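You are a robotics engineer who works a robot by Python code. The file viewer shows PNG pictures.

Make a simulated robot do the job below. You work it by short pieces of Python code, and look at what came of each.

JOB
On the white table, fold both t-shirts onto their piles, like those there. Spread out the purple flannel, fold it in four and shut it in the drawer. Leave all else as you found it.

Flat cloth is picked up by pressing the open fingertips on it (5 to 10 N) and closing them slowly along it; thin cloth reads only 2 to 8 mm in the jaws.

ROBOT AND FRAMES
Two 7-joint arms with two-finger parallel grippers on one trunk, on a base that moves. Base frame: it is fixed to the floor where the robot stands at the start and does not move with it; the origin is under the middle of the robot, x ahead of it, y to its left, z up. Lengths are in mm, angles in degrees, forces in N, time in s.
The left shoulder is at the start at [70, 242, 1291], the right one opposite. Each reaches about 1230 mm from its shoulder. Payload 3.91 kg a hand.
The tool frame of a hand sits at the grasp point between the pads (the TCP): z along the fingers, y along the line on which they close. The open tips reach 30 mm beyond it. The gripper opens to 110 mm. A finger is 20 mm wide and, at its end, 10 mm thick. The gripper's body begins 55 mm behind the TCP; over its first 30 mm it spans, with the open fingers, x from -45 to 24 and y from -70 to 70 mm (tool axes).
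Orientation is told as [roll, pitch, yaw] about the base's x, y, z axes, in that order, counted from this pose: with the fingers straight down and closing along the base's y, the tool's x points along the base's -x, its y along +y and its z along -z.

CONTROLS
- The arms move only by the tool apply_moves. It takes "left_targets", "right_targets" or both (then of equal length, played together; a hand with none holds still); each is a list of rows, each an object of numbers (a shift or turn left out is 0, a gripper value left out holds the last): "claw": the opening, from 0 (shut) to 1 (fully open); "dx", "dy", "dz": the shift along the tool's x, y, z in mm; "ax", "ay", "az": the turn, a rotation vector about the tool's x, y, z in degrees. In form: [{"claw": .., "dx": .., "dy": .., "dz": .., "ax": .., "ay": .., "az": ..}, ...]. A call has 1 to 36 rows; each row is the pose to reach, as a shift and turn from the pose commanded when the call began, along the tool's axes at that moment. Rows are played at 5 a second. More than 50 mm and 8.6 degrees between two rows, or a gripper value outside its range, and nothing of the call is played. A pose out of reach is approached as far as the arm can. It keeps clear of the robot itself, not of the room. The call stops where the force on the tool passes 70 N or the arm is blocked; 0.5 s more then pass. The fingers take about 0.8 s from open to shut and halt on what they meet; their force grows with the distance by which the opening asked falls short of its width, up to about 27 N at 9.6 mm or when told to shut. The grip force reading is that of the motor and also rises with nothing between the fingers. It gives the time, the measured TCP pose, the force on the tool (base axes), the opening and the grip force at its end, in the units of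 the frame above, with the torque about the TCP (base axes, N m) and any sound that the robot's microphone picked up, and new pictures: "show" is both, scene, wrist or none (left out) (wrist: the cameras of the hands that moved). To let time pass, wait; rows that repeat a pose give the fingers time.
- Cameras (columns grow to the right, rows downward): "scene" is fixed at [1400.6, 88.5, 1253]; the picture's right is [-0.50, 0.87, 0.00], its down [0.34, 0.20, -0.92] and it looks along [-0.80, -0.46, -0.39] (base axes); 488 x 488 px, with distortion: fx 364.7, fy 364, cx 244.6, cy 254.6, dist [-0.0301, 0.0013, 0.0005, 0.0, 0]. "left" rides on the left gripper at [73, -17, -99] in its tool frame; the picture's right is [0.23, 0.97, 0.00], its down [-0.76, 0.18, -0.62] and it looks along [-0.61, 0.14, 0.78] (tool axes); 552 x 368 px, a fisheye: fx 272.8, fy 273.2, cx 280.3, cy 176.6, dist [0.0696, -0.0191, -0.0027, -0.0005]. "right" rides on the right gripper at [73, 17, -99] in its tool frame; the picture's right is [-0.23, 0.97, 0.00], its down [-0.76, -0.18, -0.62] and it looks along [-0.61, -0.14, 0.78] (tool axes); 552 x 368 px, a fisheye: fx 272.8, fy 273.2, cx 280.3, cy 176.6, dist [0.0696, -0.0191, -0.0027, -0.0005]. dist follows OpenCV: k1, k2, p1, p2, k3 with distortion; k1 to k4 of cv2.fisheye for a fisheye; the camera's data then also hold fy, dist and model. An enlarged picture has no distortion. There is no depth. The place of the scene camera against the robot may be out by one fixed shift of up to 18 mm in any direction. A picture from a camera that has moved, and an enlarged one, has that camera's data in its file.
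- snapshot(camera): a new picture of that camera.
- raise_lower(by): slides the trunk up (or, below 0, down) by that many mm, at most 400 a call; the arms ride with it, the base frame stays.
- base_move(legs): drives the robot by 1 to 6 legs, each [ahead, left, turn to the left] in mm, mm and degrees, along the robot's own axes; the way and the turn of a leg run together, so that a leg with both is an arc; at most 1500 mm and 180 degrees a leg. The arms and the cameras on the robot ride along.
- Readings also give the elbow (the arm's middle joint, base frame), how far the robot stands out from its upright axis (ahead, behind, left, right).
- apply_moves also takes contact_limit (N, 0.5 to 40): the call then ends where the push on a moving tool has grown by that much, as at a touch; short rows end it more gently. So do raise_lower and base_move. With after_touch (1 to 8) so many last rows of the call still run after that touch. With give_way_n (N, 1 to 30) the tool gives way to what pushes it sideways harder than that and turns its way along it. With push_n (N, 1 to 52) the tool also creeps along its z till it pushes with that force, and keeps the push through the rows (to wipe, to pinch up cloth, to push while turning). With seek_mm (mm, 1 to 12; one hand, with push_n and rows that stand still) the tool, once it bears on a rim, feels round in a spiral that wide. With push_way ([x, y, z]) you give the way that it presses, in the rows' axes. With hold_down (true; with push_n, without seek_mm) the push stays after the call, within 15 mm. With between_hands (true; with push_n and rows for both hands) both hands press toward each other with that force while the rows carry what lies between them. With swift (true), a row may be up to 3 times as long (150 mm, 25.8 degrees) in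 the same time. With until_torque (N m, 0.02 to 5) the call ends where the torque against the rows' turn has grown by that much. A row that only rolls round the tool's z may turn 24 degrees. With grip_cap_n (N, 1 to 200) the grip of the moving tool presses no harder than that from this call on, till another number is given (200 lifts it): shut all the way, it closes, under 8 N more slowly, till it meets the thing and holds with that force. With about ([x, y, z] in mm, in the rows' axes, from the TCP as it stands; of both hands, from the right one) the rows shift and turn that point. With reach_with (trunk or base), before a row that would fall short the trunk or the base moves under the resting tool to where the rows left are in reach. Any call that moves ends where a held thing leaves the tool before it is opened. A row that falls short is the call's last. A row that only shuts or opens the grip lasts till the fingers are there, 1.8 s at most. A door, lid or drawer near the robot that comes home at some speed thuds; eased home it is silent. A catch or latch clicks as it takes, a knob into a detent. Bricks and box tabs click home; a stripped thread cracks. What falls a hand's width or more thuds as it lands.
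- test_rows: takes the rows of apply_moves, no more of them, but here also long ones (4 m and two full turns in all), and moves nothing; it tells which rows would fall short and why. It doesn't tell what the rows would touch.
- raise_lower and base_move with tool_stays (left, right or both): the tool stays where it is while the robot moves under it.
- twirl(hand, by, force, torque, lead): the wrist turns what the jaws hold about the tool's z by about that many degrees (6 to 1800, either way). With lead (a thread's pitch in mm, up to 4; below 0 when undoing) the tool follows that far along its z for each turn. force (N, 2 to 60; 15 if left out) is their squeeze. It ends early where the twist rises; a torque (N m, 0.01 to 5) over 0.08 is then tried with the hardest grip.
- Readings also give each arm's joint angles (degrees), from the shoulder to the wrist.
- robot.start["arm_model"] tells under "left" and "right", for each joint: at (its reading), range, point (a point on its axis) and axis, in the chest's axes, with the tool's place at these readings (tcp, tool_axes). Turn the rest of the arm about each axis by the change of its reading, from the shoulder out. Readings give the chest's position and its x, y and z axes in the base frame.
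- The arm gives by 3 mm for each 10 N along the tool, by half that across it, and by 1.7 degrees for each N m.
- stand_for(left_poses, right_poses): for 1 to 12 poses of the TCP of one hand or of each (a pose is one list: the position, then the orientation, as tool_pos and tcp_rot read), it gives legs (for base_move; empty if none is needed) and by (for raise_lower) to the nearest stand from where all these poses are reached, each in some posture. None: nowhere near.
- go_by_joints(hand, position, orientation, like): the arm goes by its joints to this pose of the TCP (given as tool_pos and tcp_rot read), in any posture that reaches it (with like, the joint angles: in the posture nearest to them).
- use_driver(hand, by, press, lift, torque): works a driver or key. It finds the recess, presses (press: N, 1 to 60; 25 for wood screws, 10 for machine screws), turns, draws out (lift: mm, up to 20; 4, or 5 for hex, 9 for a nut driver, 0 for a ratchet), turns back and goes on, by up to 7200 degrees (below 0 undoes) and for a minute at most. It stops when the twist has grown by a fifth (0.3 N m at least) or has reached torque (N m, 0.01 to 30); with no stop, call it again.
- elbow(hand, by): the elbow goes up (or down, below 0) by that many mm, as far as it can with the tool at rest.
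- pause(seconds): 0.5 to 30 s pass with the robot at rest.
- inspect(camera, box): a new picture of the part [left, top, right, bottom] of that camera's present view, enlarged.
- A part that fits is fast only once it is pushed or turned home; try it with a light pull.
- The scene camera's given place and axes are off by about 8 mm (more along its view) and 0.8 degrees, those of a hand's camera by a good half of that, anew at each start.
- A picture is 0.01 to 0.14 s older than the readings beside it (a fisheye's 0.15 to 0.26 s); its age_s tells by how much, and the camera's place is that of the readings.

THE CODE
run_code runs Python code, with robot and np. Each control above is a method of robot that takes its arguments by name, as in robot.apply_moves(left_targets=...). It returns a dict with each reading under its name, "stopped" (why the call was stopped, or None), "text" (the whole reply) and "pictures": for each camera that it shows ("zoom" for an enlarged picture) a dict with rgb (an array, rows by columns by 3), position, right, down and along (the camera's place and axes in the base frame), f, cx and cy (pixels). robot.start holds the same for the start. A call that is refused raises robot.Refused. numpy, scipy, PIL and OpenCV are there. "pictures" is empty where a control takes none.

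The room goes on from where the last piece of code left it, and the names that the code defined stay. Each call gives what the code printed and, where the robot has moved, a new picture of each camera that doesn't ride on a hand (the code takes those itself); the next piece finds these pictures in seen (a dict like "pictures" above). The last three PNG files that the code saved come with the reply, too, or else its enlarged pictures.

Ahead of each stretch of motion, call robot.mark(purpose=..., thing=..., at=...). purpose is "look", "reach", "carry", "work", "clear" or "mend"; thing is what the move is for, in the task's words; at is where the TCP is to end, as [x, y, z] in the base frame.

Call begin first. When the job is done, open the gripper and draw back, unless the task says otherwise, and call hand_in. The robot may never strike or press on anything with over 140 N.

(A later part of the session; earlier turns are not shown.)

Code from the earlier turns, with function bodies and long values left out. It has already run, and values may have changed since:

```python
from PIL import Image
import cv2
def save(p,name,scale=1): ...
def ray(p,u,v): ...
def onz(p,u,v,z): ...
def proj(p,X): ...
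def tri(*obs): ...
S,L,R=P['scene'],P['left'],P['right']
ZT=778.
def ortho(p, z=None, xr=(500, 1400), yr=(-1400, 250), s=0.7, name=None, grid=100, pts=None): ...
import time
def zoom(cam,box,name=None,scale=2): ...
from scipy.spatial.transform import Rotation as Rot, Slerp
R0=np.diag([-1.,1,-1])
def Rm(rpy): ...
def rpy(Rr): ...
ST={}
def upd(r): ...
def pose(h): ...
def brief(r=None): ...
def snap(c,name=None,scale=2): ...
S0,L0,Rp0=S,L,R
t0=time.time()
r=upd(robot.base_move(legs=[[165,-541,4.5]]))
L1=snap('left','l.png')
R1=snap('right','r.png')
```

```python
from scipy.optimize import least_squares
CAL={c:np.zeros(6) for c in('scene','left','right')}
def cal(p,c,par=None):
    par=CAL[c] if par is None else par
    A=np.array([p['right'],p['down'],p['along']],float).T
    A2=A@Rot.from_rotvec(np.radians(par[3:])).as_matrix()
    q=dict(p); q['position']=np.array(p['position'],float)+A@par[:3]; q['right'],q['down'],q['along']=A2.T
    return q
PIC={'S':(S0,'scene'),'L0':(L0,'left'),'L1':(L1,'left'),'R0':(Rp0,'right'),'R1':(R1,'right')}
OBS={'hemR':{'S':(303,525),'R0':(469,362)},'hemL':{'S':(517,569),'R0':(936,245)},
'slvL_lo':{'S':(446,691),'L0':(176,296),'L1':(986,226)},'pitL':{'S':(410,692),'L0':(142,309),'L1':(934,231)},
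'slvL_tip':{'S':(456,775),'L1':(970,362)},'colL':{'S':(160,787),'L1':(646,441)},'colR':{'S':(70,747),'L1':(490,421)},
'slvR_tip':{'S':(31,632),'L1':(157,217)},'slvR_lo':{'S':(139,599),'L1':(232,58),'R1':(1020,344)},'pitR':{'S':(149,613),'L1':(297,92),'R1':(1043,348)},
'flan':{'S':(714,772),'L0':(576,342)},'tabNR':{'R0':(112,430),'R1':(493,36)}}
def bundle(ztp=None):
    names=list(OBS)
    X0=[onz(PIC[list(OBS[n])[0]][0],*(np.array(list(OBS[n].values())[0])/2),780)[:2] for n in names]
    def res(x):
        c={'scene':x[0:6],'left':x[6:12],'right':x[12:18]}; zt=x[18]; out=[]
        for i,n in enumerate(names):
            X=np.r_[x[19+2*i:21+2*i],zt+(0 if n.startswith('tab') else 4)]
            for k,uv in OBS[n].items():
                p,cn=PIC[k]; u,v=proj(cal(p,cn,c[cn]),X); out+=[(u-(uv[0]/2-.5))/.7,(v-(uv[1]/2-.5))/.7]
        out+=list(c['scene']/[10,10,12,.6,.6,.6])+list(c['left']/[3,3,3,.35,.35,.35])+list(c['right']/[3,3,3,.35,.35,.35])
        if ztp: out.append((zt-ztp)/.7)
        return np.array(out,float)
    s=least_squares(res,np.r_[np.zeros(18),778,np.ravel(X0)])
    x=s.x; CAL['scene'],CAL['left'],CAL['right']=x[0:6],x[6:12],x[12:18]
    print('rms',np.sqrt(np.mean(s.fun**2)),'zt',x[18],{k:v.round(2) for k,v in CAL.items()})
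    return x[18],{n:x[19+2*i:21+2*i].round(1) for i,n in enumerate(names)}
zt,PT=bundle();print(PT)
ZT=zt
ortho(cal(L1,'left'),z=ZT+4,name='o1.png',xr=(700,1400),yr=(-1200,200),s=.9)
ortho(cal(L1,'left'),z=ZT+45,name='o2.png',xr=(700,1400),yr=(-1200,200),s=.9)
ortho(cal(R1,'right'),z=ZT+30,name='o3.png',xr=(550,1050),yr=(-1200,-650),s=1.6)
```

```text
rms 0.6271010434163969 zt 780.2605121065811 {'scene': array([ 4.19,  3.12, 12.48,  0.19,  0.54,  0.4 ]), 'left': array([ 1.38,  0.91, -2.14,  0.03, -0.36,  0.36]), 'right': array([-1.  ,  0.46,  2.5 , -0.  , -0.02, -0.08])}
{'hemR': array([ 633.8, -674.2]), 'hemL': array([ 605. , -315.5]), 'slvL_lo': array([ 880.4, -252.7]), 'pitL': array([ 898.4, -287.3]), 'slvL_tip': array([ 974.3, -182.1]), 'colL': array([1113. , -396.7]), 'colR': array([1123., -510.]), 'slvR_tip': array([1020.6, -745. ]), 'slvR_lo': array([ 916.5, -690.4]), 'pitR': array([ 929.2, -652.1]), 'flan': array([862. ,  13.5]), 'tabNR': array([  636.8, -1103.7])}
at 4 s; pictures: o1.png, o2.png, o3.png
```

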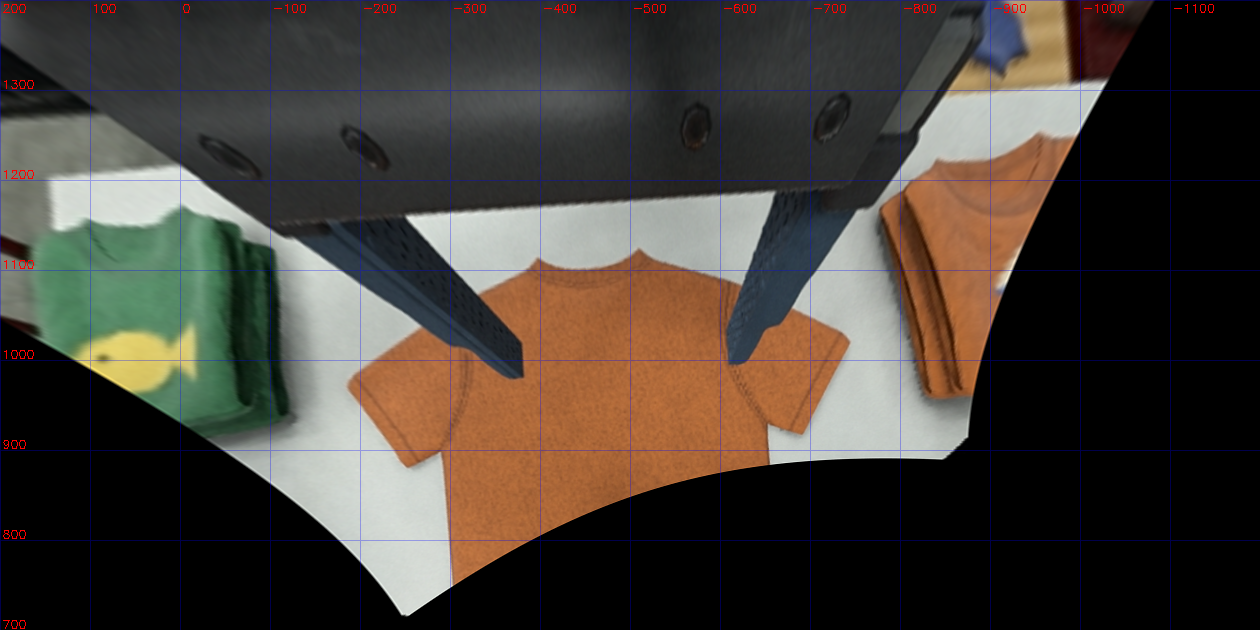

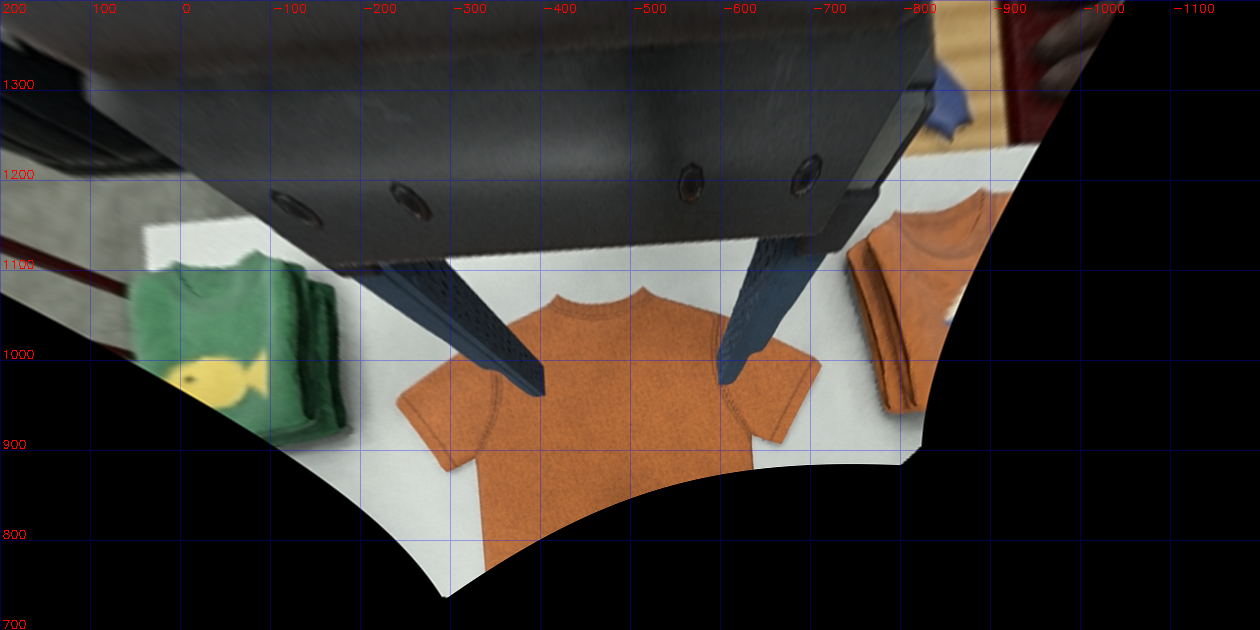

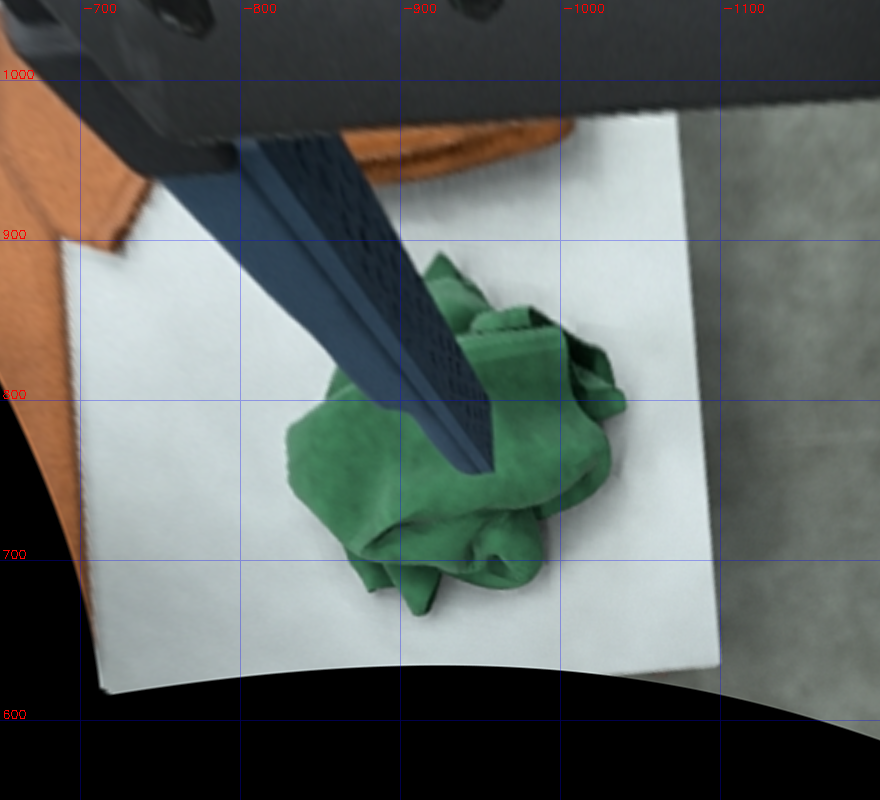

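```python
from scipy.interpolate import PchipInterpolator
Sc=cal(S0,'scene');L0c=cal(L0,'left')
print('green pile near corners',tri((Sc,538/2-.5,746/2-.5),(L0c,349/2-.5,430/2-.5)),tri((Sc,747/2-.5,798/2-.5),(L0c,608/2-.5,442/2-.5)))
class Fr:
    def __init__(s,o,a): s.o=np.array(o,float); s.a=a; c,n=np.cos(np.radians(a)),np.sin(np.radians(a)); s.M=np.array([[c,-n],[n,c]])
    def w(s,u,v,z): return np.r_[s.o+s.M@[u,v],z]
    def l(s,p): return s.M.T@(np.array(p[:2],float)-s.o)
    def R(s,yaw=0,tu=0,tv=0):
        # yaw in frame; then tilt about frame's u axis (tu>0: fingers point to +v) and v axis (tv>0: fingers point to -u)
        return Rot.from_euler('z',s.a,degrees=True).as_matrix()@Rot.from_euler('xy',[tu,tv],degrees=True).as_matrix()@Rm([0,0,yaw])
FO=Fr((PT['hemL']+PT['hemR'])/2,4.75)
print({k:FO.l(v).round() for k,v in PT.items()})
CLAW={'left':1.,'right':1.}
def curve(h,wps,start=None):
    p0,r0=pose(h) if start is None else start
    Ps=[p0];Rs=[r0];Cs=[CLAW[h]]
    for w in wps:
        Ps.append(np.array(w[0],float)); Rs.append(Rs[-1] if len(w)<2 or w[1] is None else w[1]); Cs.append(Cs[-1] if len(w)<3 or w[2] is None else w[2])
    return np.array(Ps),Rot.from_matrix(Rs),np.array(Cs)
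def plan(left=None,right=None,step=42,astep=7.5,nmin=2,ease=True):
    cs={h:curve(h,w) for h,w in(('left',left),('right',right)) if w is not None}
    def seg(c):
        return np.maximum(np.maximum(np.linalg.norm(np.diff(c[0],axis=0),axis=1)/step,np.degrees((c[1][:-1].inv()*c[1][1:]).magnitude())/astep),1e-3)
    sg={h:seg(c) for h,c in cs.items()}
    if len(cs)==2 and len(sg['left'])==len(sg['right']):
        m=np.maximum(sg['left'],sg['right']); sg={h:m for h in sg}
    n=max(nmin,int(np.ceil(max(s.sum() for s in sg.values()))))
    while True:
        out={};ok=True
        t=np.arange(n+1)/n
        if ease and n>=4:
            wts=np.ones(n); wts[0]=.6; wts[-1]=.5; t=np.r_[0,np.cumsum(wts)]/wts.sum()
        t=np.clip(t,0,1)
        for h,c in cs.items():
            k=np.r_[0,np.cumsum(sg[h])]/sg[h].sum(); k[-1]=1
            p=PchipInterpolator(k,c[0])(t); r=Slerp(k,c[1])(t); cl=np.interp(t,k,c[2])
            if np.linalg.norm(np.diff(p,axis=0),axis=1).max()>min(49,step*1.25) or np.degrees((r[:-1].inv()*r[1:]).magnitude()).max()>min(8.4,astep*1.25): ok=False
            out[h]=[(p[i],r[i].as_matrix(),float(cl[i])) for i in range(1,n+1)]
        if ok: return out
        n+=1
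def torows(h,ps,start=None):
    p0,r0=pose(h) if start is None else start; rows=[]
    for p,r,c in ps:
        d=r0.T@(p-p0); a=np.degrees(Rot.from_matrix(r0.T@r).as_rotvec())
        row=dict(dx=d[0],dy=d[1],dz=d[2],ax=a[0],ay=a[1],az=a[2])
        if c is not None: row['claw']=min(1,max(0,c))
        rows.append({k:round(float(v),3) for k,v in row.items()})
    return rows
def test(pl):
    n=len(next(iter(pl.values()))); idx=list(range(n)) if n<=36 else list(np.linspace(0,n-1,36).astype(int))
    r=robot.test_rows(**{h+'_targets':torows(h,[ps[i] for i in idx]) for h,ps in pl.items()}); print(n,'rows:',r['text']); return r
def run(pl,**kw):
    n=len(next(iter(pl.values()))); nch=int(np.ceil(n/36)); b=np.linspace(0,n,nch+1).astype(int)
    for i,j in zip(b[:-1],b[1:]):
        r=upd(robot.apply_moves(**{h+'_targets':torows(h,ps[i:j]) for h,ps in pl.items()},**kw))
        for h,ps in pl.items():
            if ps[j-1][2] is not None: CLAW[h]=ps[j-1][2]
        extra=[l for l in r['text'].split('\n') if l.split(':')[0] not in ST]
        if extra: print('NOTE',extra)
        if r['stopped']: print('STOPPED',r['stopped']); break
    return r
def go(left=None,right=None,step=42,astep=7.5,nmin=2,**kw): return run(plan(left,right,step,astep,nmin),**kw)
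ZT=780.;ZC=ZT+30
G=46/110
pl=plan(left=[(FO.w(372,225,900),FO.R(),G),(FO.w(372,243,ZC+22),FO.R(),G)],right=[(FO.w(28,110,930),FO.R(),G),(FO.w(24,147,ZC+22),FO.R(),G)])
test(pl)
```

```text
green pile near corners (array([ 940.5, -120.4,  816.2]), [0.4, 0.4]) (array([913.2,  47.3, 814.5]), [0.9, 0.9])
{'hemR': array([  -1., -180.]), 'hemL': array([  1., 180.]), 'slvL_lo': array([280., 220.]), 'pitL': array([295., 184.]), 'slvL_tip': array([380., 282.]), 'colL': array([500.,  57.]), 'colR': array([501., -57.]), 'slvR_tip': array([ 379., -283.]), 'slvR_lo': array([ 280., -219.]), 'pitR': array([ 296., -182.]), 'flan': array([284., 487.]), 'tabNR': array([ -33., -608.])}
26 rows: right hand would fall short: row 13, 14, 15, 16, 17, 18, 19, 20, 21, 22, 23, 24, 25, 26 (row 13: joint 1, 2 at its end (1 is at the shoulder); short by 31.0 mm and 0.0 degrees; another posture of the arm reaches the last pose; with reach_with the robot looks for a place from which the rows are in reach)
at 4 s; pictures: scene
```

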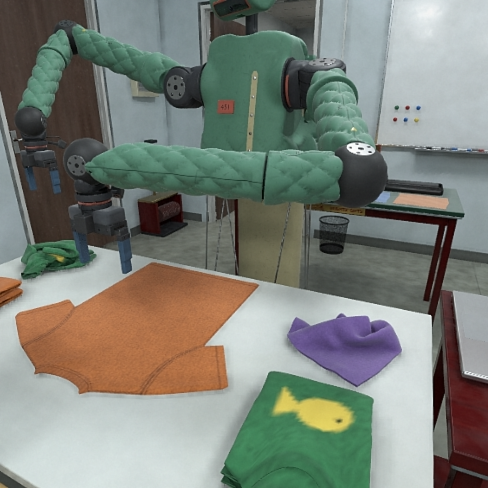

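```python
AM=robot.start['arm_model']
def chest():
    A=np.array(ST['chest axes'],float).T; U,_,Vt=np.linalg.svd(A); return np.array(ST['chest position'],float),U@Vt
def fk(h,q,ch=None,full=False):
    m=AM[h]; Rr=np.eye(3); t=np.zeros(3); pts=[];axs=[]
    for i in range(7):
        p=np.array(m['point'][i]); a=np.array(m['axis'][i]); a=a/np.linalg.norm(a)
        pts.append(Rr@p+t); axs.append(Rr@a)
        Ri=Rot.from_rotvec(a*np.radians(q[i]-m['at'][i])).as_matrix()
        t=Rr@(p-Ri@p)+t; Rr=Rr@Ri
    c,A=chest() if ch is None else ch
    P_=A@(Rr@np.array(m['tcp'])+t)+c; R_=A@Rr@np.array(m['tool_axes']).T
    if full: return P_,R_,np.array([A@p+c for p in pts]),np.array([A@a for a in axs])
    return P_,R_
def ik(h,p,r,q0,ch=None,ez=None):
    rg=np.array(AM[h]['range']);q0=np.clip(np.array(q0,float),rg[:,0]+1.5,rg[:,1]-1.5)
    def res(q):
        P_,R_,pts,_=fk(h,q,ch,True)
        e=np.r_[P_-p,np.degrees(Rot.from_matrix(R_@r.T).as_rotvec())*5,(q-q0)*.01]
        if ez is not None: e=np.r_[e,(pts[3][2]-ez)*.05]
        return e
    s=least_squares(res,q0,bounds=(rg[:,0]+1,rg[:,1]-1),max_nfev=60)
    return s.x,np.linalg.norm(s.fun[:6])
for h in('left','right'): print(fk(h,ST[h+'_joint angles'])[0],ST[h+'_tool_pos'])
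rng=np.random.default_rng(0)
def sols(h,p,r,n=30,ch=None):
    rg=np.array(AM[h]['range']);out=[]
    for i in range(n):
        q,e=ik(h,p,r,rng.uniform(rg[:,0],rg[:,1])*.8,ch)
        if e<1: out.append((fk(h,q,ch,True)[2][3].round(),q.round(),round(float(np.minimum(q-rg[:,0],rg[:,1]-q).min()))))
    out.sort(key=lambda o:o[0][2]); return out
for o in sols('right',FO.w(24,147,ZC+60),FO.R(),40): print(o)
```

```text
[ 918.00752488 -516.57392515  952.80389838] [921.9, -517.2, 950.0]
[  680.10617479 -1071.25176159  1006.40827032] [684.0, -1072.3, 1004.6]
(array([ 619., -814.,  881.]), array([  39.,   10.,  -72.,  117.,   45., -114.,   87.]), 1)
(array([ 619., -814.,  881.]), array([  39.,   10.,  -72.,  117.,   45., -114.,   87.]), 1)
(array([ 619., -814.,  881.]), array([  39.,   10.,  -72.,  117.,   45., -114.,   87.]), 1)
(array([ 619., -814.,  881.]), array([  39.,   10.,  -72.,  117.,   45., -114.,   87.]), 1)
(array([ 619., -814.,  881.]), array([  39.,   10.,  -72.,  117.,   45., -114.,   87.]), 1)
(array([ 619., -814.,  881.]), array([  39.,   10.,  -72.,  117.,   45., -114.,   87.]), 1)
(array([ 619., -814.,  881.]), array([  39.,   10.,  -72.,  117.,   45., -114.,   87.]), 1)
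(array([ 619., -814.,  881.]), array([  39.,   10.,  -72.,  117.,   45., -114.,   87.]), 1)
(array([ 620., -814.,  882.]), array([  39.,   10.,  -72.,  117.,   45., -114.,   87.]), 1)
(array([ 637., -820.,  898.]), array([  42.,   11.,  -74.,  117.,   47., -112.,   89.]), 3)
(array([ 723., -835., 1006.]), array([ 58.,  13., -88., 117.,  59., -98., 100.]), 17)
(array([ 727., -835., 1012.]), array([ 58.,  13., -89., 117.,  59., -98., 100.]), 17)
(array([ 749., -833., 1051.]), array([ 64.,  13., -94., 117.,  63., -93., 103.]), 22)
(array([ 759., -830., 1071.]), array([  66.,   13.,  -96.,  117., -116.,   91.,  -76.]), 24)
(array([ 769., -827., 1093.]), array([ 69.,  12., -99., 117.,  66., -88., 105.]), 27)
(array([ 776., -823., 1112.]), array([  71.,   12., -101.,  117.,   67.,  -86.,  106.]), 27)
(array([ 779., -821., 1121.]), array([  72.,   12., -102.,  117., -112.,   85.,  -73.]), 27)
(array([ 807., -774., 1251.]), array([  87.,    7., -115.,  117., -105.,   69.,  -68.]), 27)
(array([ 808., -754., 1291.]), array([  92.,    4., -119.,  117.,   78.,  -63.,  113.]), 27)
(array([ 806., -735., 1323.]), array([  95.,    2., -122.,  117.,   80.,  -59.,  114.]), 25)
(array([ 804., -726., 1337.]), array([  97.,    1., -124.,  117.,   81.,  -57.,  115.]), 23)
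at 4 s; pictures: none, as the robot has not moved
```

```python
tp=FO.w(24,147,ZC+75)
qd,e=ik('right',tp,FO.R(),[75,12,-104,117,70,-82,108],ez=1170);print(qd.round(),e)
q0=np.array(ST['right_joint angles'])
for s_ in np.linspace(0,1,7):
    P_,R_,pts,_=fk('right',q0+(qd-q0)*s_,full=True);print(P_.round(),R_[:,2].round(2),pts[3].round())
robot.mark(purpose='reach',thing='orange t-shirt',at=list(FO.w(372,243,ZC+60)))
go(left=[(FO.w(372,243,ZC+60),FO.R(),G)])
robot.mark(purpose='reach',thing='orange t-shirt',at=list(tp))
r=upd(robot.go_by_joints(hand='right',position=list(tp),orientation=list(rpy(FO.R())),like=list(qd)))
brief()
L2=snap('left','l.png');R2=snap('right','r.png')
```

```text
[  78.   11. -105.  117.   71.  -80.  109.] 4.8005090225552085e-05
[  680. -1071.  1006.] [ 0. -0. -1.] [  328. -1281.  1484.]
[  677. -1013.   919.] [-0.03  0.2  -0.98] [  320. -1316.  1327.]
[ 695. -887.  855.] [-0.09  0.35 -0.93] [  379. -1296.  1180.]
[ 712. -725.  833.] [-0.18  0.42 -0.89] [  488. -1225.  1079.]
[ 705. -562.  847.] [-0.25  0.36 -0.9 ] [  616. -1111.  1046.]
[ 671. -431.  872.] [-0.2   0.2  -0.96] [ 729. -968. 1081.]
[ 631. -346.  885.] [ 0.  0. -1.] [ 794. -810. 1170.]
t 14.0 stopped None base [185.3, -538.7, 3.4] chest z 1292.5
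  left [970.3, -220.4, 869.0] [-0.1, 0.1, 4.6] F [0.0, -0.1, 0.1] gap 45.8 grip 0.2 
     q [65.1, 45.9, -79.2, 93.4, -107.7, 83.5, -132.1] elbow [581.0, 92.0, 1128.0]
  right [631.4, -346.5, 884.5] [0.2, 0.0, 4.9] F [-1.2, -0.1, 0.3] gap 109.9 grip 0.0 
     q [76.2, 11.2, -103.7, 118.0, 69.9, -82.2, 108.5] elbow [790.0, -815.0, 1155.0]
at 14 s; pictures: scene, l.png, r.png
```

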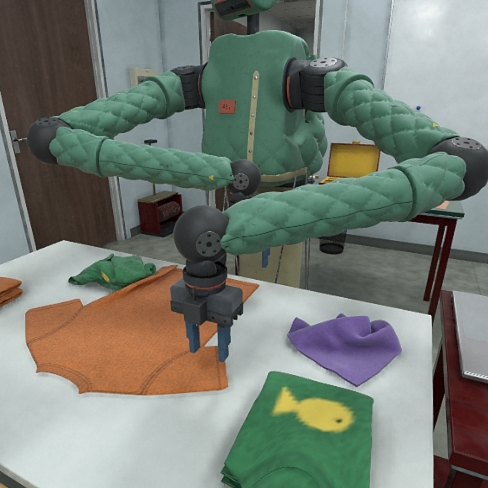

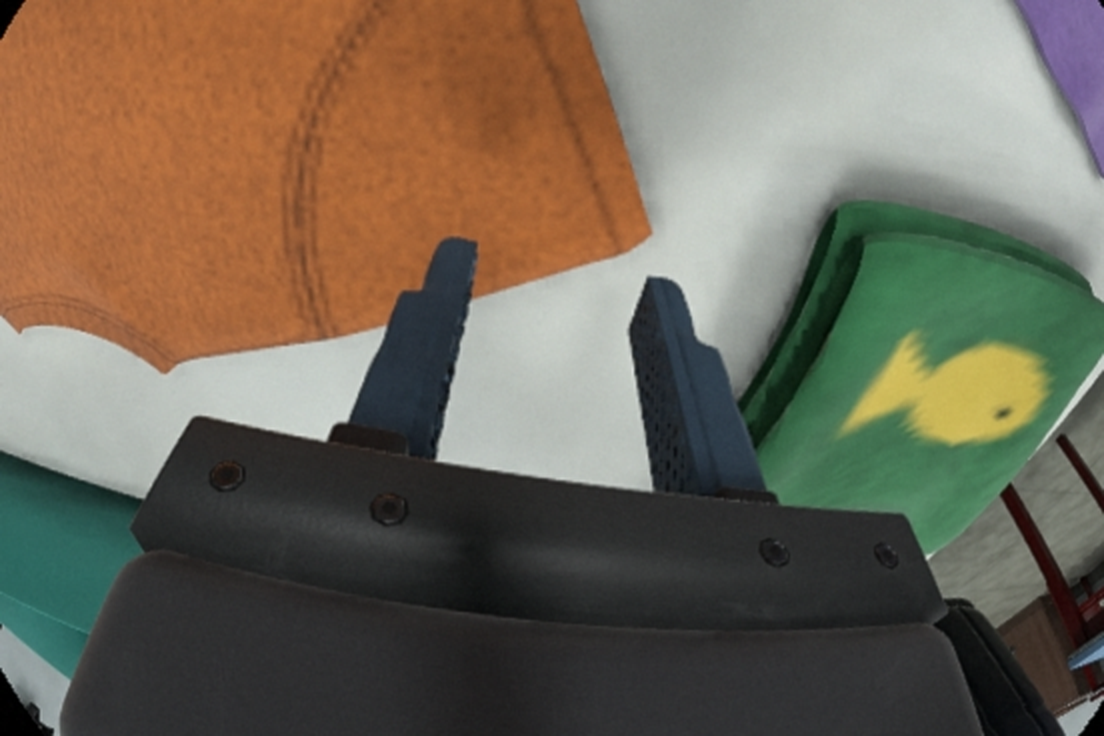

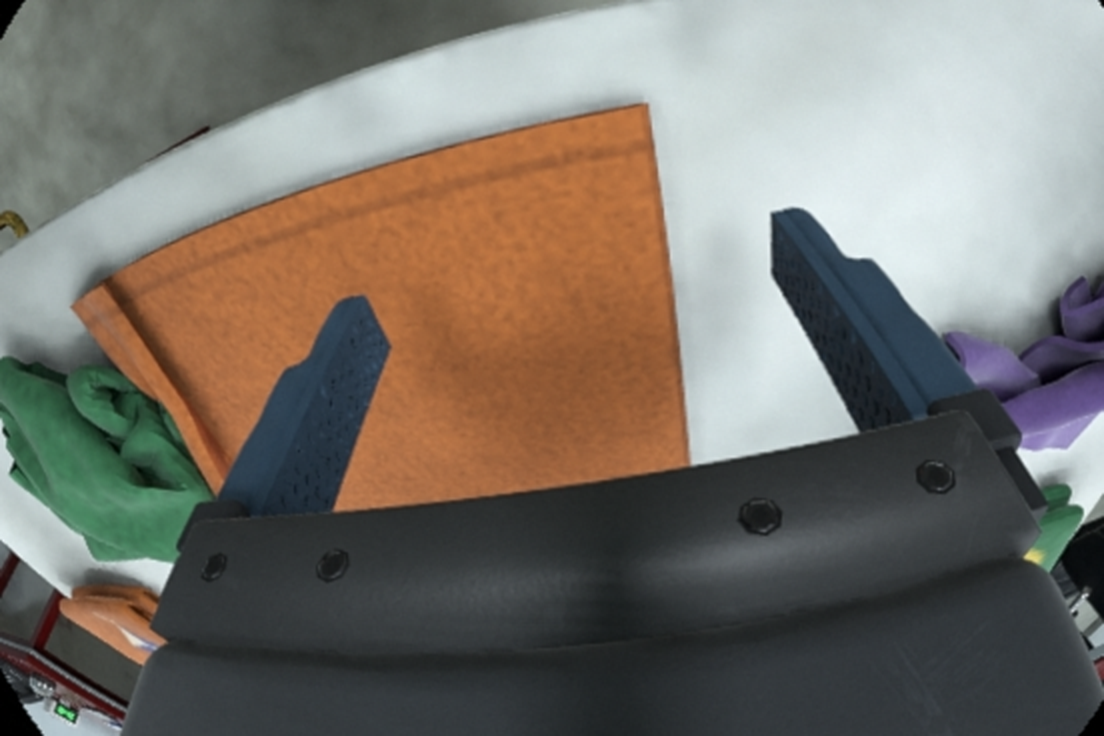

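```python
def sc(): return cal(snap('scene'),'scene')
def hc(h): return cal(snap(h),h)
def zc(cam,box,name=None,scale=2):
    z=zoom(cam,box,name,scale); return cal(z,cam)
z=zc('scene',[10,220,190,340],'z1.png')
ortho(sc(),z=784,name='o1.png',xr=(550,1250),yr=(-1150,-100),s=1)
ortho(cal(R2,'right'),z=784,name='o2.png',xr=(550,1250),yr=(-1150,-100),s=1)
```

```text
at 14 s; pictures: z1.png, o1.png, o2.png
```

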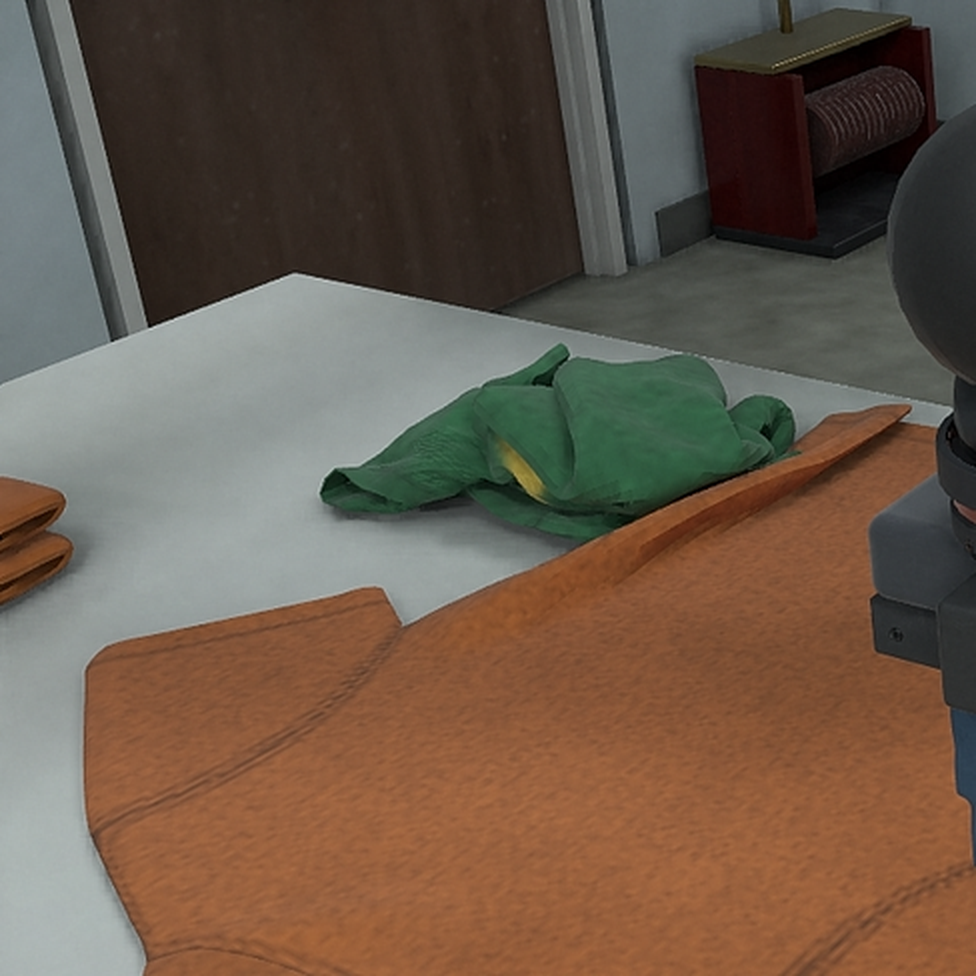

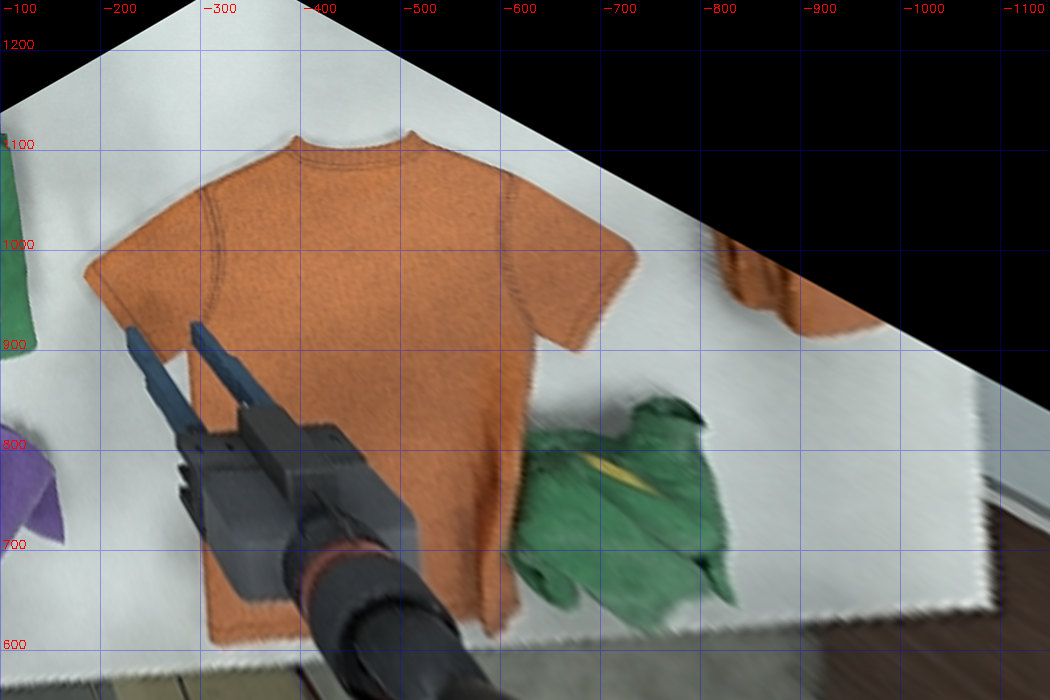

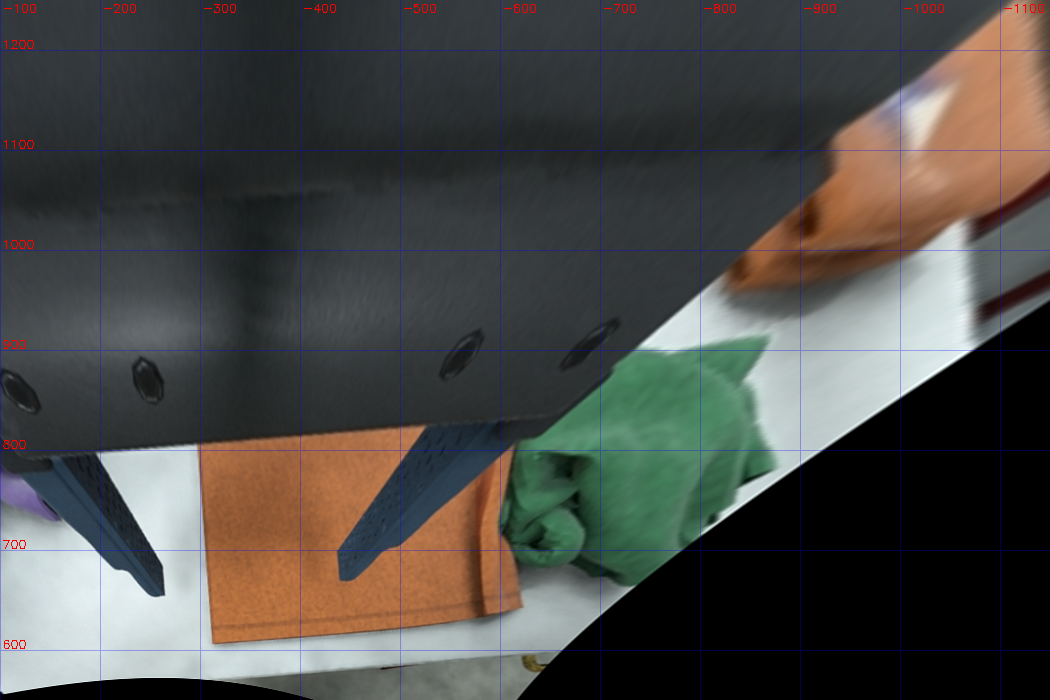

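```python
robot.mark(purpose='reach',thing='orange t-shirt',at=list(FO.w(372,243,ZC+3)))
go(left=[(FO.w(370,243,ZC+12),FO.R(),G)],right=[(FO.w(24,147,ZC+40),FO.R(),G),(FO.w(24,147,ZC+12),FO.R(),G)],step=16)
brief()
def still(h,n,c=None):
    p,r=pose(h); return [(p,r,c)]*n
r=run({'left':still('left',3),'right':still('right',3)},push_n=7)
print(r['text'])
```

```text
t 16.0 stopped None base [185.3, -538.7, 3.4] chest z 1291.9
  left [967.5, -222.7, 822.6] [-0.1, 0.1, 4.6] F [0.0, 0.1, 0.3] gap 45.8 grip 0.1 
     q [62.7, 44.9, -80.3, 91.4, -109.6, 80.5, -132.5] elbow [580.0, 84.0, 1109.0]
  right [630.9, -346.6, 822.3] [-0.4, 0.0, 4.4] F [-0.7, -0.2, 0.4] gap 45.8 grip 0.0 
     q [72.9, 10.6, -107.4, 114.5, 65.6, -79.6, 108.1] elbow [781.0, -811.0, 1122.0]
time: 17.1
left_tool_pos: [967.8, -223.5, 815.1]
left_tcp_rot: [-0.1, 0.1, 4.6]
left_ft_force: [-0.1, 0.0, 0.1]
left_mean force: [0.12, 0.03, 0.12]
left_moment: [0.01, -0.01, 0.01]
left_finger_gap: 45.8
left_grip_force: 0.1
left_joint angles: [62.3, 44.6, -80.5, 90.9, -109.9, 80.0, -132.6]
left_elbow: [580.0, 82.0, 1106.0]
right_tool_pos: [630.9, -346.7, 815.8]
right_tcp_rot: [-0.4, -0.1, 4.4]
right_ft_force: [-0.4, 0.1, 0.2]
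right_mean force: [-0.45, 0.1, 0.17]
right_moment: [-0.02, -0.06, 0.0]
right_finger_gap: 45.8
right_grip_force: 0.1
right_joint angles: [72.5, 10.6, -107.7, 114.1, 65.1, -79.4, 107.9]
right_elbow: [779.0, -811.0, 1118.0]
left joints allow a turn about the tool's z of: [40.0, -340.0]
right joints allow a turn about the tool's z of: [90.0, -290.0]
trunk travel left (down, up): [-736.0, 204.0]
robot x, y, heading: [185.3, -538.7, 3.4]
stands out: [870.0, 270.0, 690.0, 390.0]
chest position: [187.8, -538.2, 1291.9]
chest axes: [[0.998, 0.0624, -0.0048], [-0.0624, 0.998, -0.0014], [0.0047, 0.0017, 1.0]]
at 17 s; pictures: scene
```

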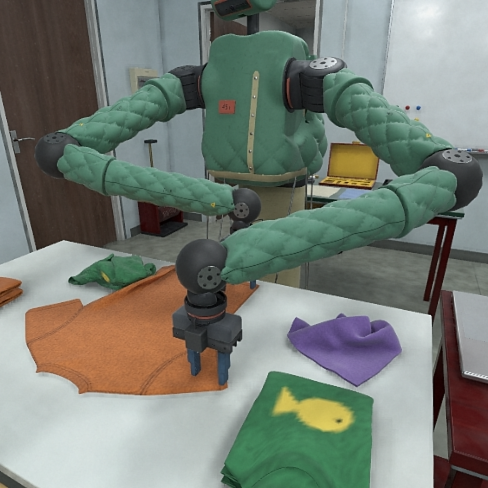

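```python
r=run({'left':still('left',5),'right':still('right',5)},push_n=7)
brief()
snap('left','l.png');snap('right','r.png');
```

```text
t 18.3 stopped None base [185.3, -538.7, 3.4] chest z 1292.1
  left [967.8, -223.3, 812.4] [0.0, 0.0, 4.6] F [0.5, 0.6, 8.2] gap 45.8 grip 0.1 
     q [62.2, 44.5, -80.6, 90.7, -110.1, 79.8, -132.7] elbow [580.0, 81.0, 1105.0]
  right [631.1, -346.0, 812.2] [-0.3, -0.1, 4.4] F [-0.5, -1.8, 8.7] gap 45.8 grip 0.1 
     q [72.1, 10.5, -107.8, 113.7, 64.8, -79.2, 107.7] elbow [779.0, -810.0, 1116.0]
at 18 s; pictures: scene, l.png, r.png
```

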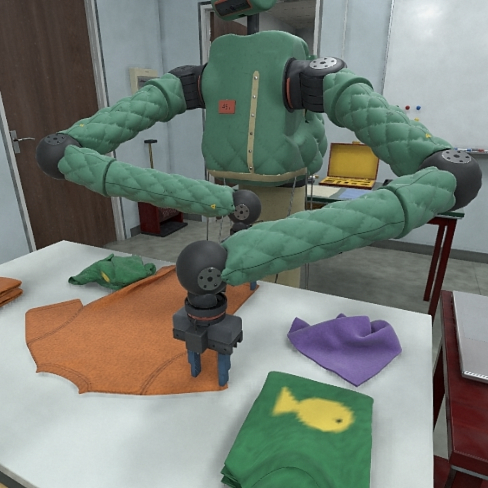

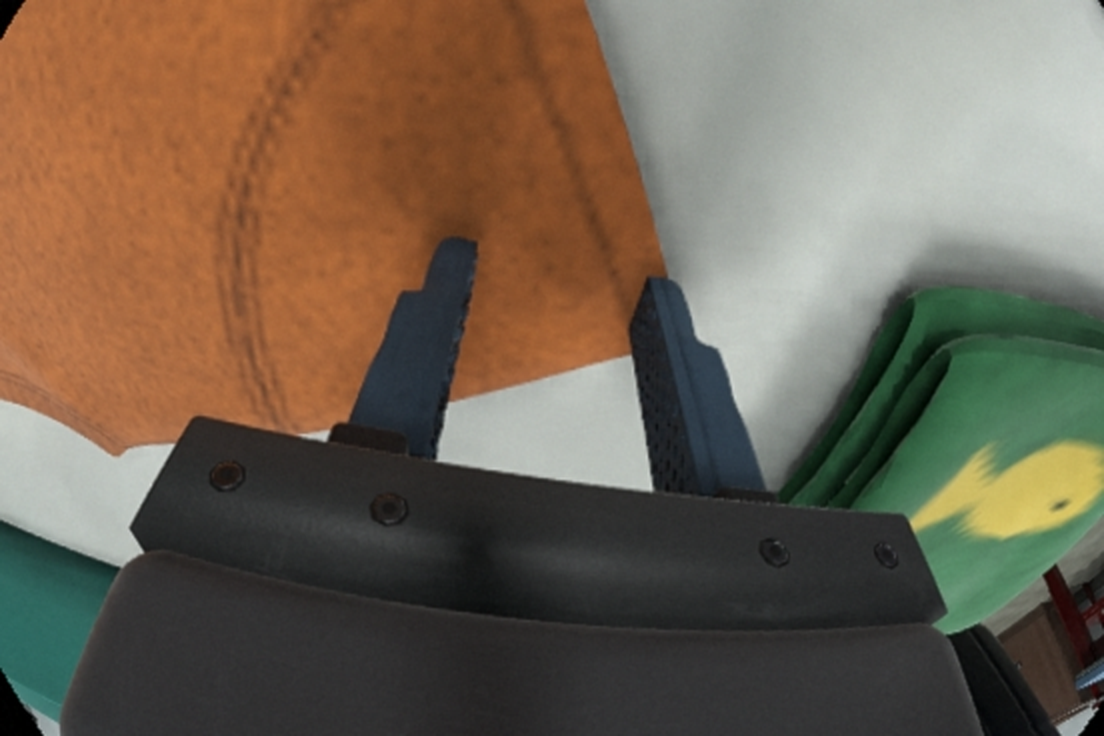

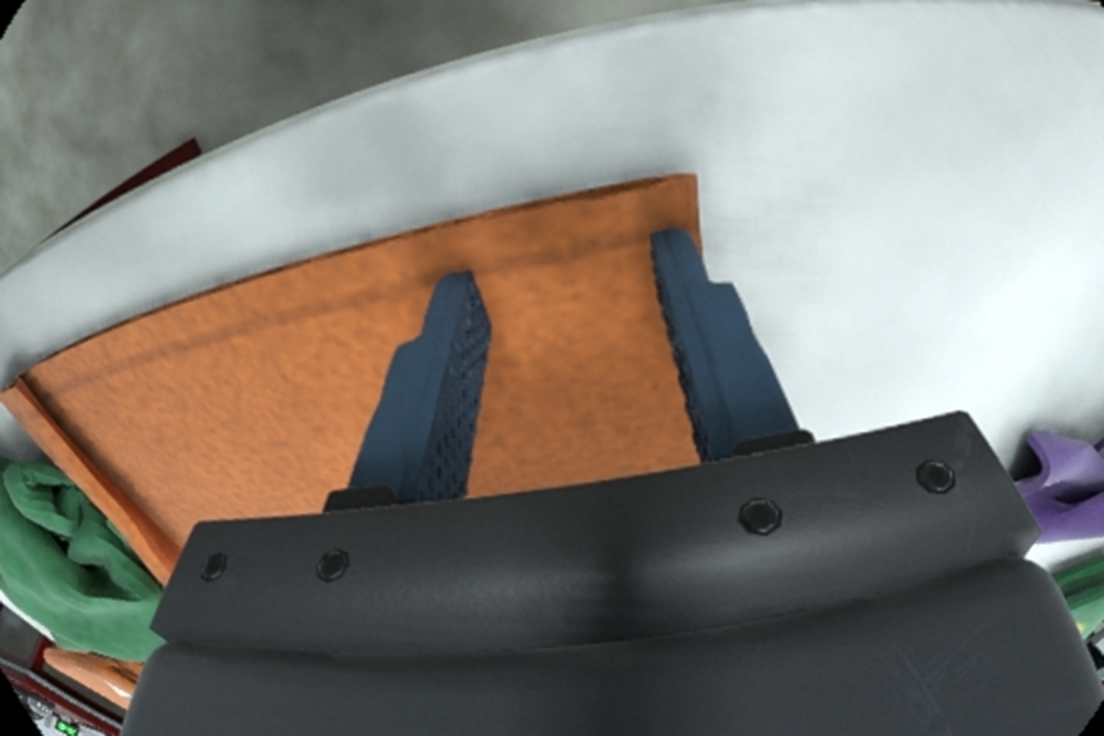

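```python
def pinch(spec,n=7,push=7,pre=0,post=2):
    pl={}
    for h,sh in spec.items():
        p,r=pose(h); c0=CLAW[h]; sh=np.array(sh,float)
        pl[h]=[(p,r,c0)]*pre+[(p+sh*(i/n),r,c0*(1-i/n)) for i in range(1,n+1)]+[(p+sh,r,0.)]*post
    return run(pl,push_n=push)
def vec(F,u,v,z=0): return np.r_[F.M@[u,v],z]
robot.mark(purpose='work',thing='orange t-shirt',at=list(FO.w(370,227,812)))
pinch({'left':vec(FO,0,-16),'right':vec(FO,0,-16)})
brief()
snap('left','l.png');snap('right','r.png');
```

```text
t 20.3 stopped None base [185.3, -538.7, 3.4] chest z 1291.9
  left [969.2, -238.7, 812.5] [0.1, 0.1, 5.0] F [-0.7, 1.3, 6.2] gap 3.5 grip 23.8 
     q [62.3, 43.4, -80.7, 90.6, -110.4, 80.3, -131.2] elbow [587.0, 73.0, 1102.0]
  right [632.4, -361.1, 812.3] [0.0, 0.1, 4.7] F [-0.6, 1.6, 7.4] gap 8.4 grip 2.9 
     q [72.2, 12.3, -107.9, 115.1, 64.4, -78.8, 107.1] elbow [778.0, -827.0, 1116.0]
at 20 s; pictures: scene, l.png, r.png
```

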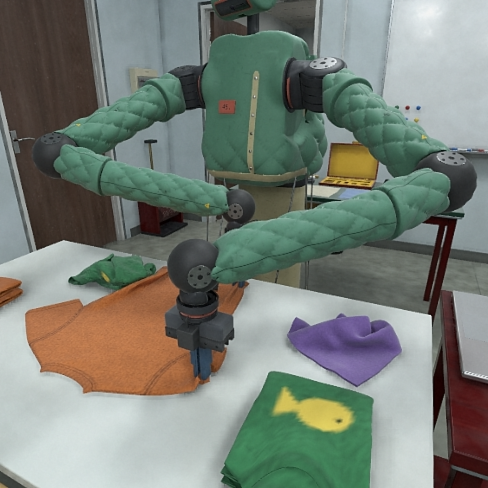

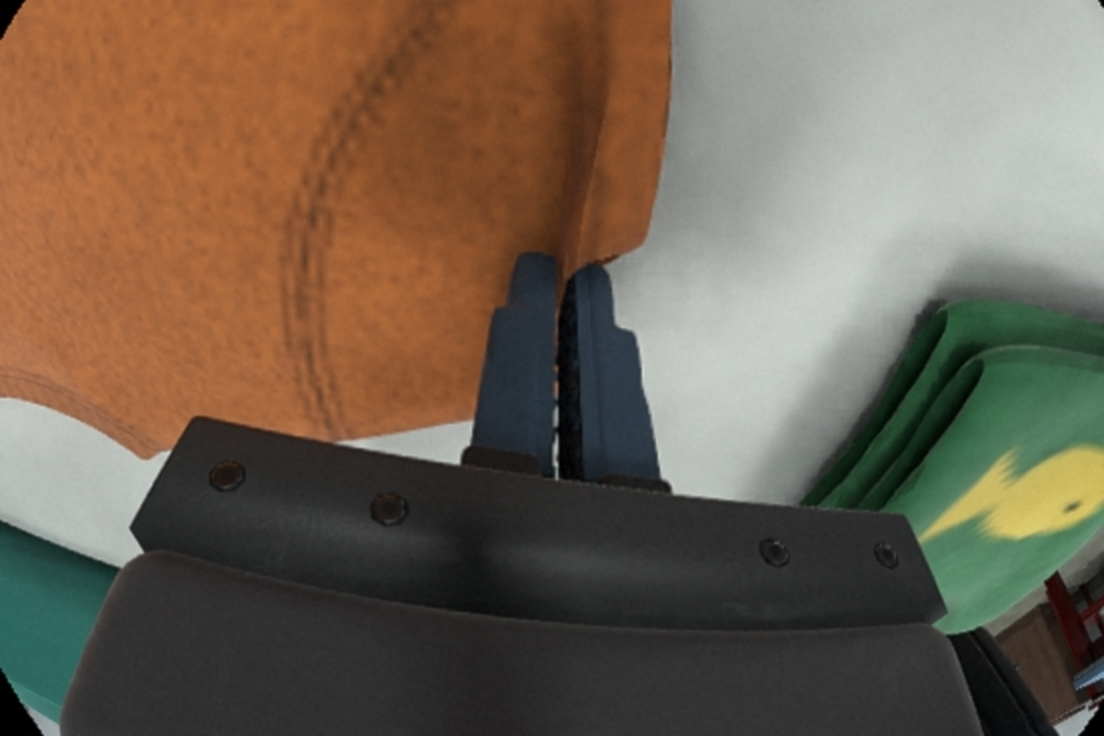

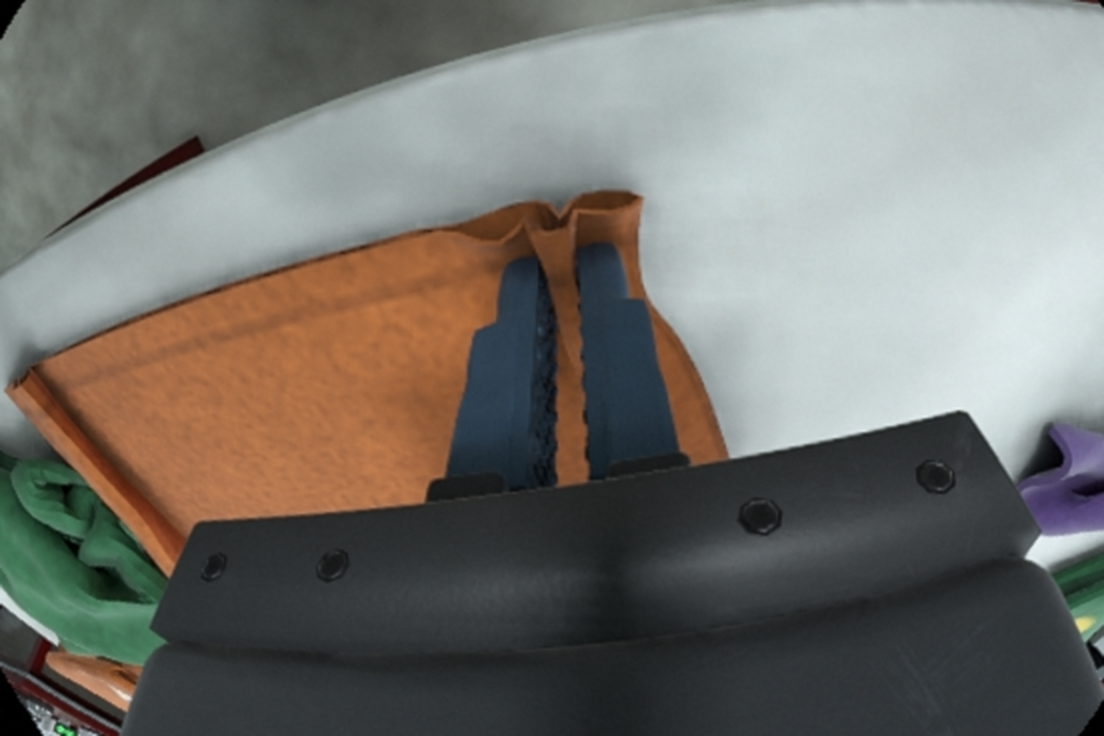

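```python
r=robot.snapshot(camera='right');print(r['text']); print(r.keys())
def arc(F,u0,v0,u1,v1,h,z1,R1,n=8,z0=ZC+2,R0_=None,c=0.):
    R0_=F.R() if R0_ is None else R0_
    sl=Slerp([0,1],Rot.from_matrix([R0_,R1])); out=[]
    for i in range(1,n+1):
        s=i/n; th=np.pi*s; k=.5*(1-np.cos(th))*.5+.5*s
        z=z0+(z1-z0)*k+h*np.sin(th)
        out.append((F.w(u0+(u1-u0)*k,v0+(v1-v0)*k,z),sl(s).as_matrix(),c))
    return out
wl=arc(FO,370,227,370,-38,92,ZC+12,FO.R(tu=35)); wr=arc(FO,24,131,24,52,40,ZC+10,FO.R(tu=35))
for a,b in zip(wl,wr): print(FO.l(a[0]).round(),a[0][2].round(),FO.l(b[0]).round(),b[0][2].round())
test(plan(left=wl,right=wr,step=22))
```

```text
taken
dict_keys(['stopped', 'text', 'taken', 'pictures'])
[370. 205.] 848.0 [ 24. 125.] 828.0
[370. 174.] 879.0 [ 24. 115.] 842.0
[370. 136.] 900.0 [ 24. 104.] 852.0
[370.  94.] 909.0 [24. 92.] 856.0
[370.  53.] 904.0 [24. 79.] 854.0
[370.  15.] 885.0 [24. 68.] 847.0
[370. -16.] 856.0 [24. 58.] 835.0
[370. -38.] 822.0 [24. 52.] 820.0
16 rows: every row is in reach
at 20 s; pictures: scene
```

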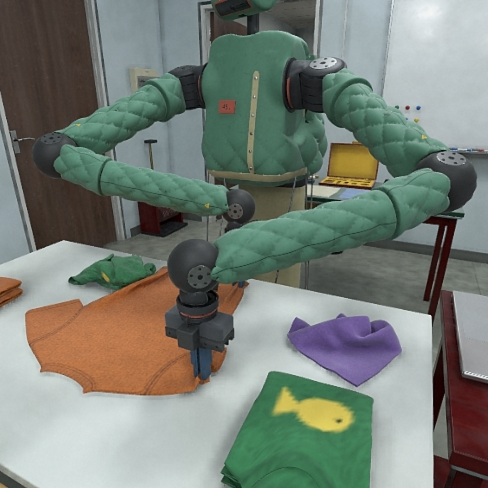

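```python
def T(tip,Rr,c=None): return (np.array(tip,float)-30*Rr[:,2],Rr,c)
def tip(h):
    p,r=pose(h); return p+30*r[:,2]
def arc(F,u0,v0,u1,v1,h,z1,R1,n=8,z0=783,R0_=None,c=0.):
    R0_=F.R() if R0_ is None else R0_
    sl=Slerp([0,1],Rot.from_matrix([R0_,R1])); out=[]
    for i in range(1,n+1):
        s=i/n; th=np.pi*s; k=.5*(1-np.cos(th))*.5+.5*s
        z=z0+(z1-z0)*k+h*np.sin(th)
        out.append(T(F.w(u0+(u1-u0)*k,v0+(v1-v0)*k,z),sl(s).as_matrix(),c))
    return out
wl=arc(FO,370,227,370,-32,98,797,FO.R(tu=38)); wr=arc(FO,24,131,24,56,34,795,FO.R(tu=38))
robot.mark(purpose='work',thing='orange t-shirt',at=list(wl[-1][0]))
go(left=wl[:4],right=wr[:4],step=24)
brief()
snap('left','l.png');snap('right','r.png');zc('scene',[10,220,270,420],'z1.png');
```

```text
t 22.8 stopped None base [185.3, -538.8, 3.4] chest z 1293.1
  left [979.5, -377.9, 913.7] [18.8, -0.2, 4.6] F [0.2, 0.3, 0.2] gap 3.5 grip 23.3 
     q [72.2, 29.2, -86.1, 91.2, -114.6, 102.2, -117.3] elbow [689.0, -34.0, 1145.0]
  right [636.2, -411.4, 849.6] [18.8, -0.1, 4.6] F [-1.1, -0.3, -0.4] gap 3.5 grip 20.4 
     q [70.2, 26.1, -104.3, 125.2, 57.2, -64.1, 103.6] elbow [747.0, -954.0, 1114.0]
at 23 s; pictures: scene, l.png, r.png, z1.png
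```

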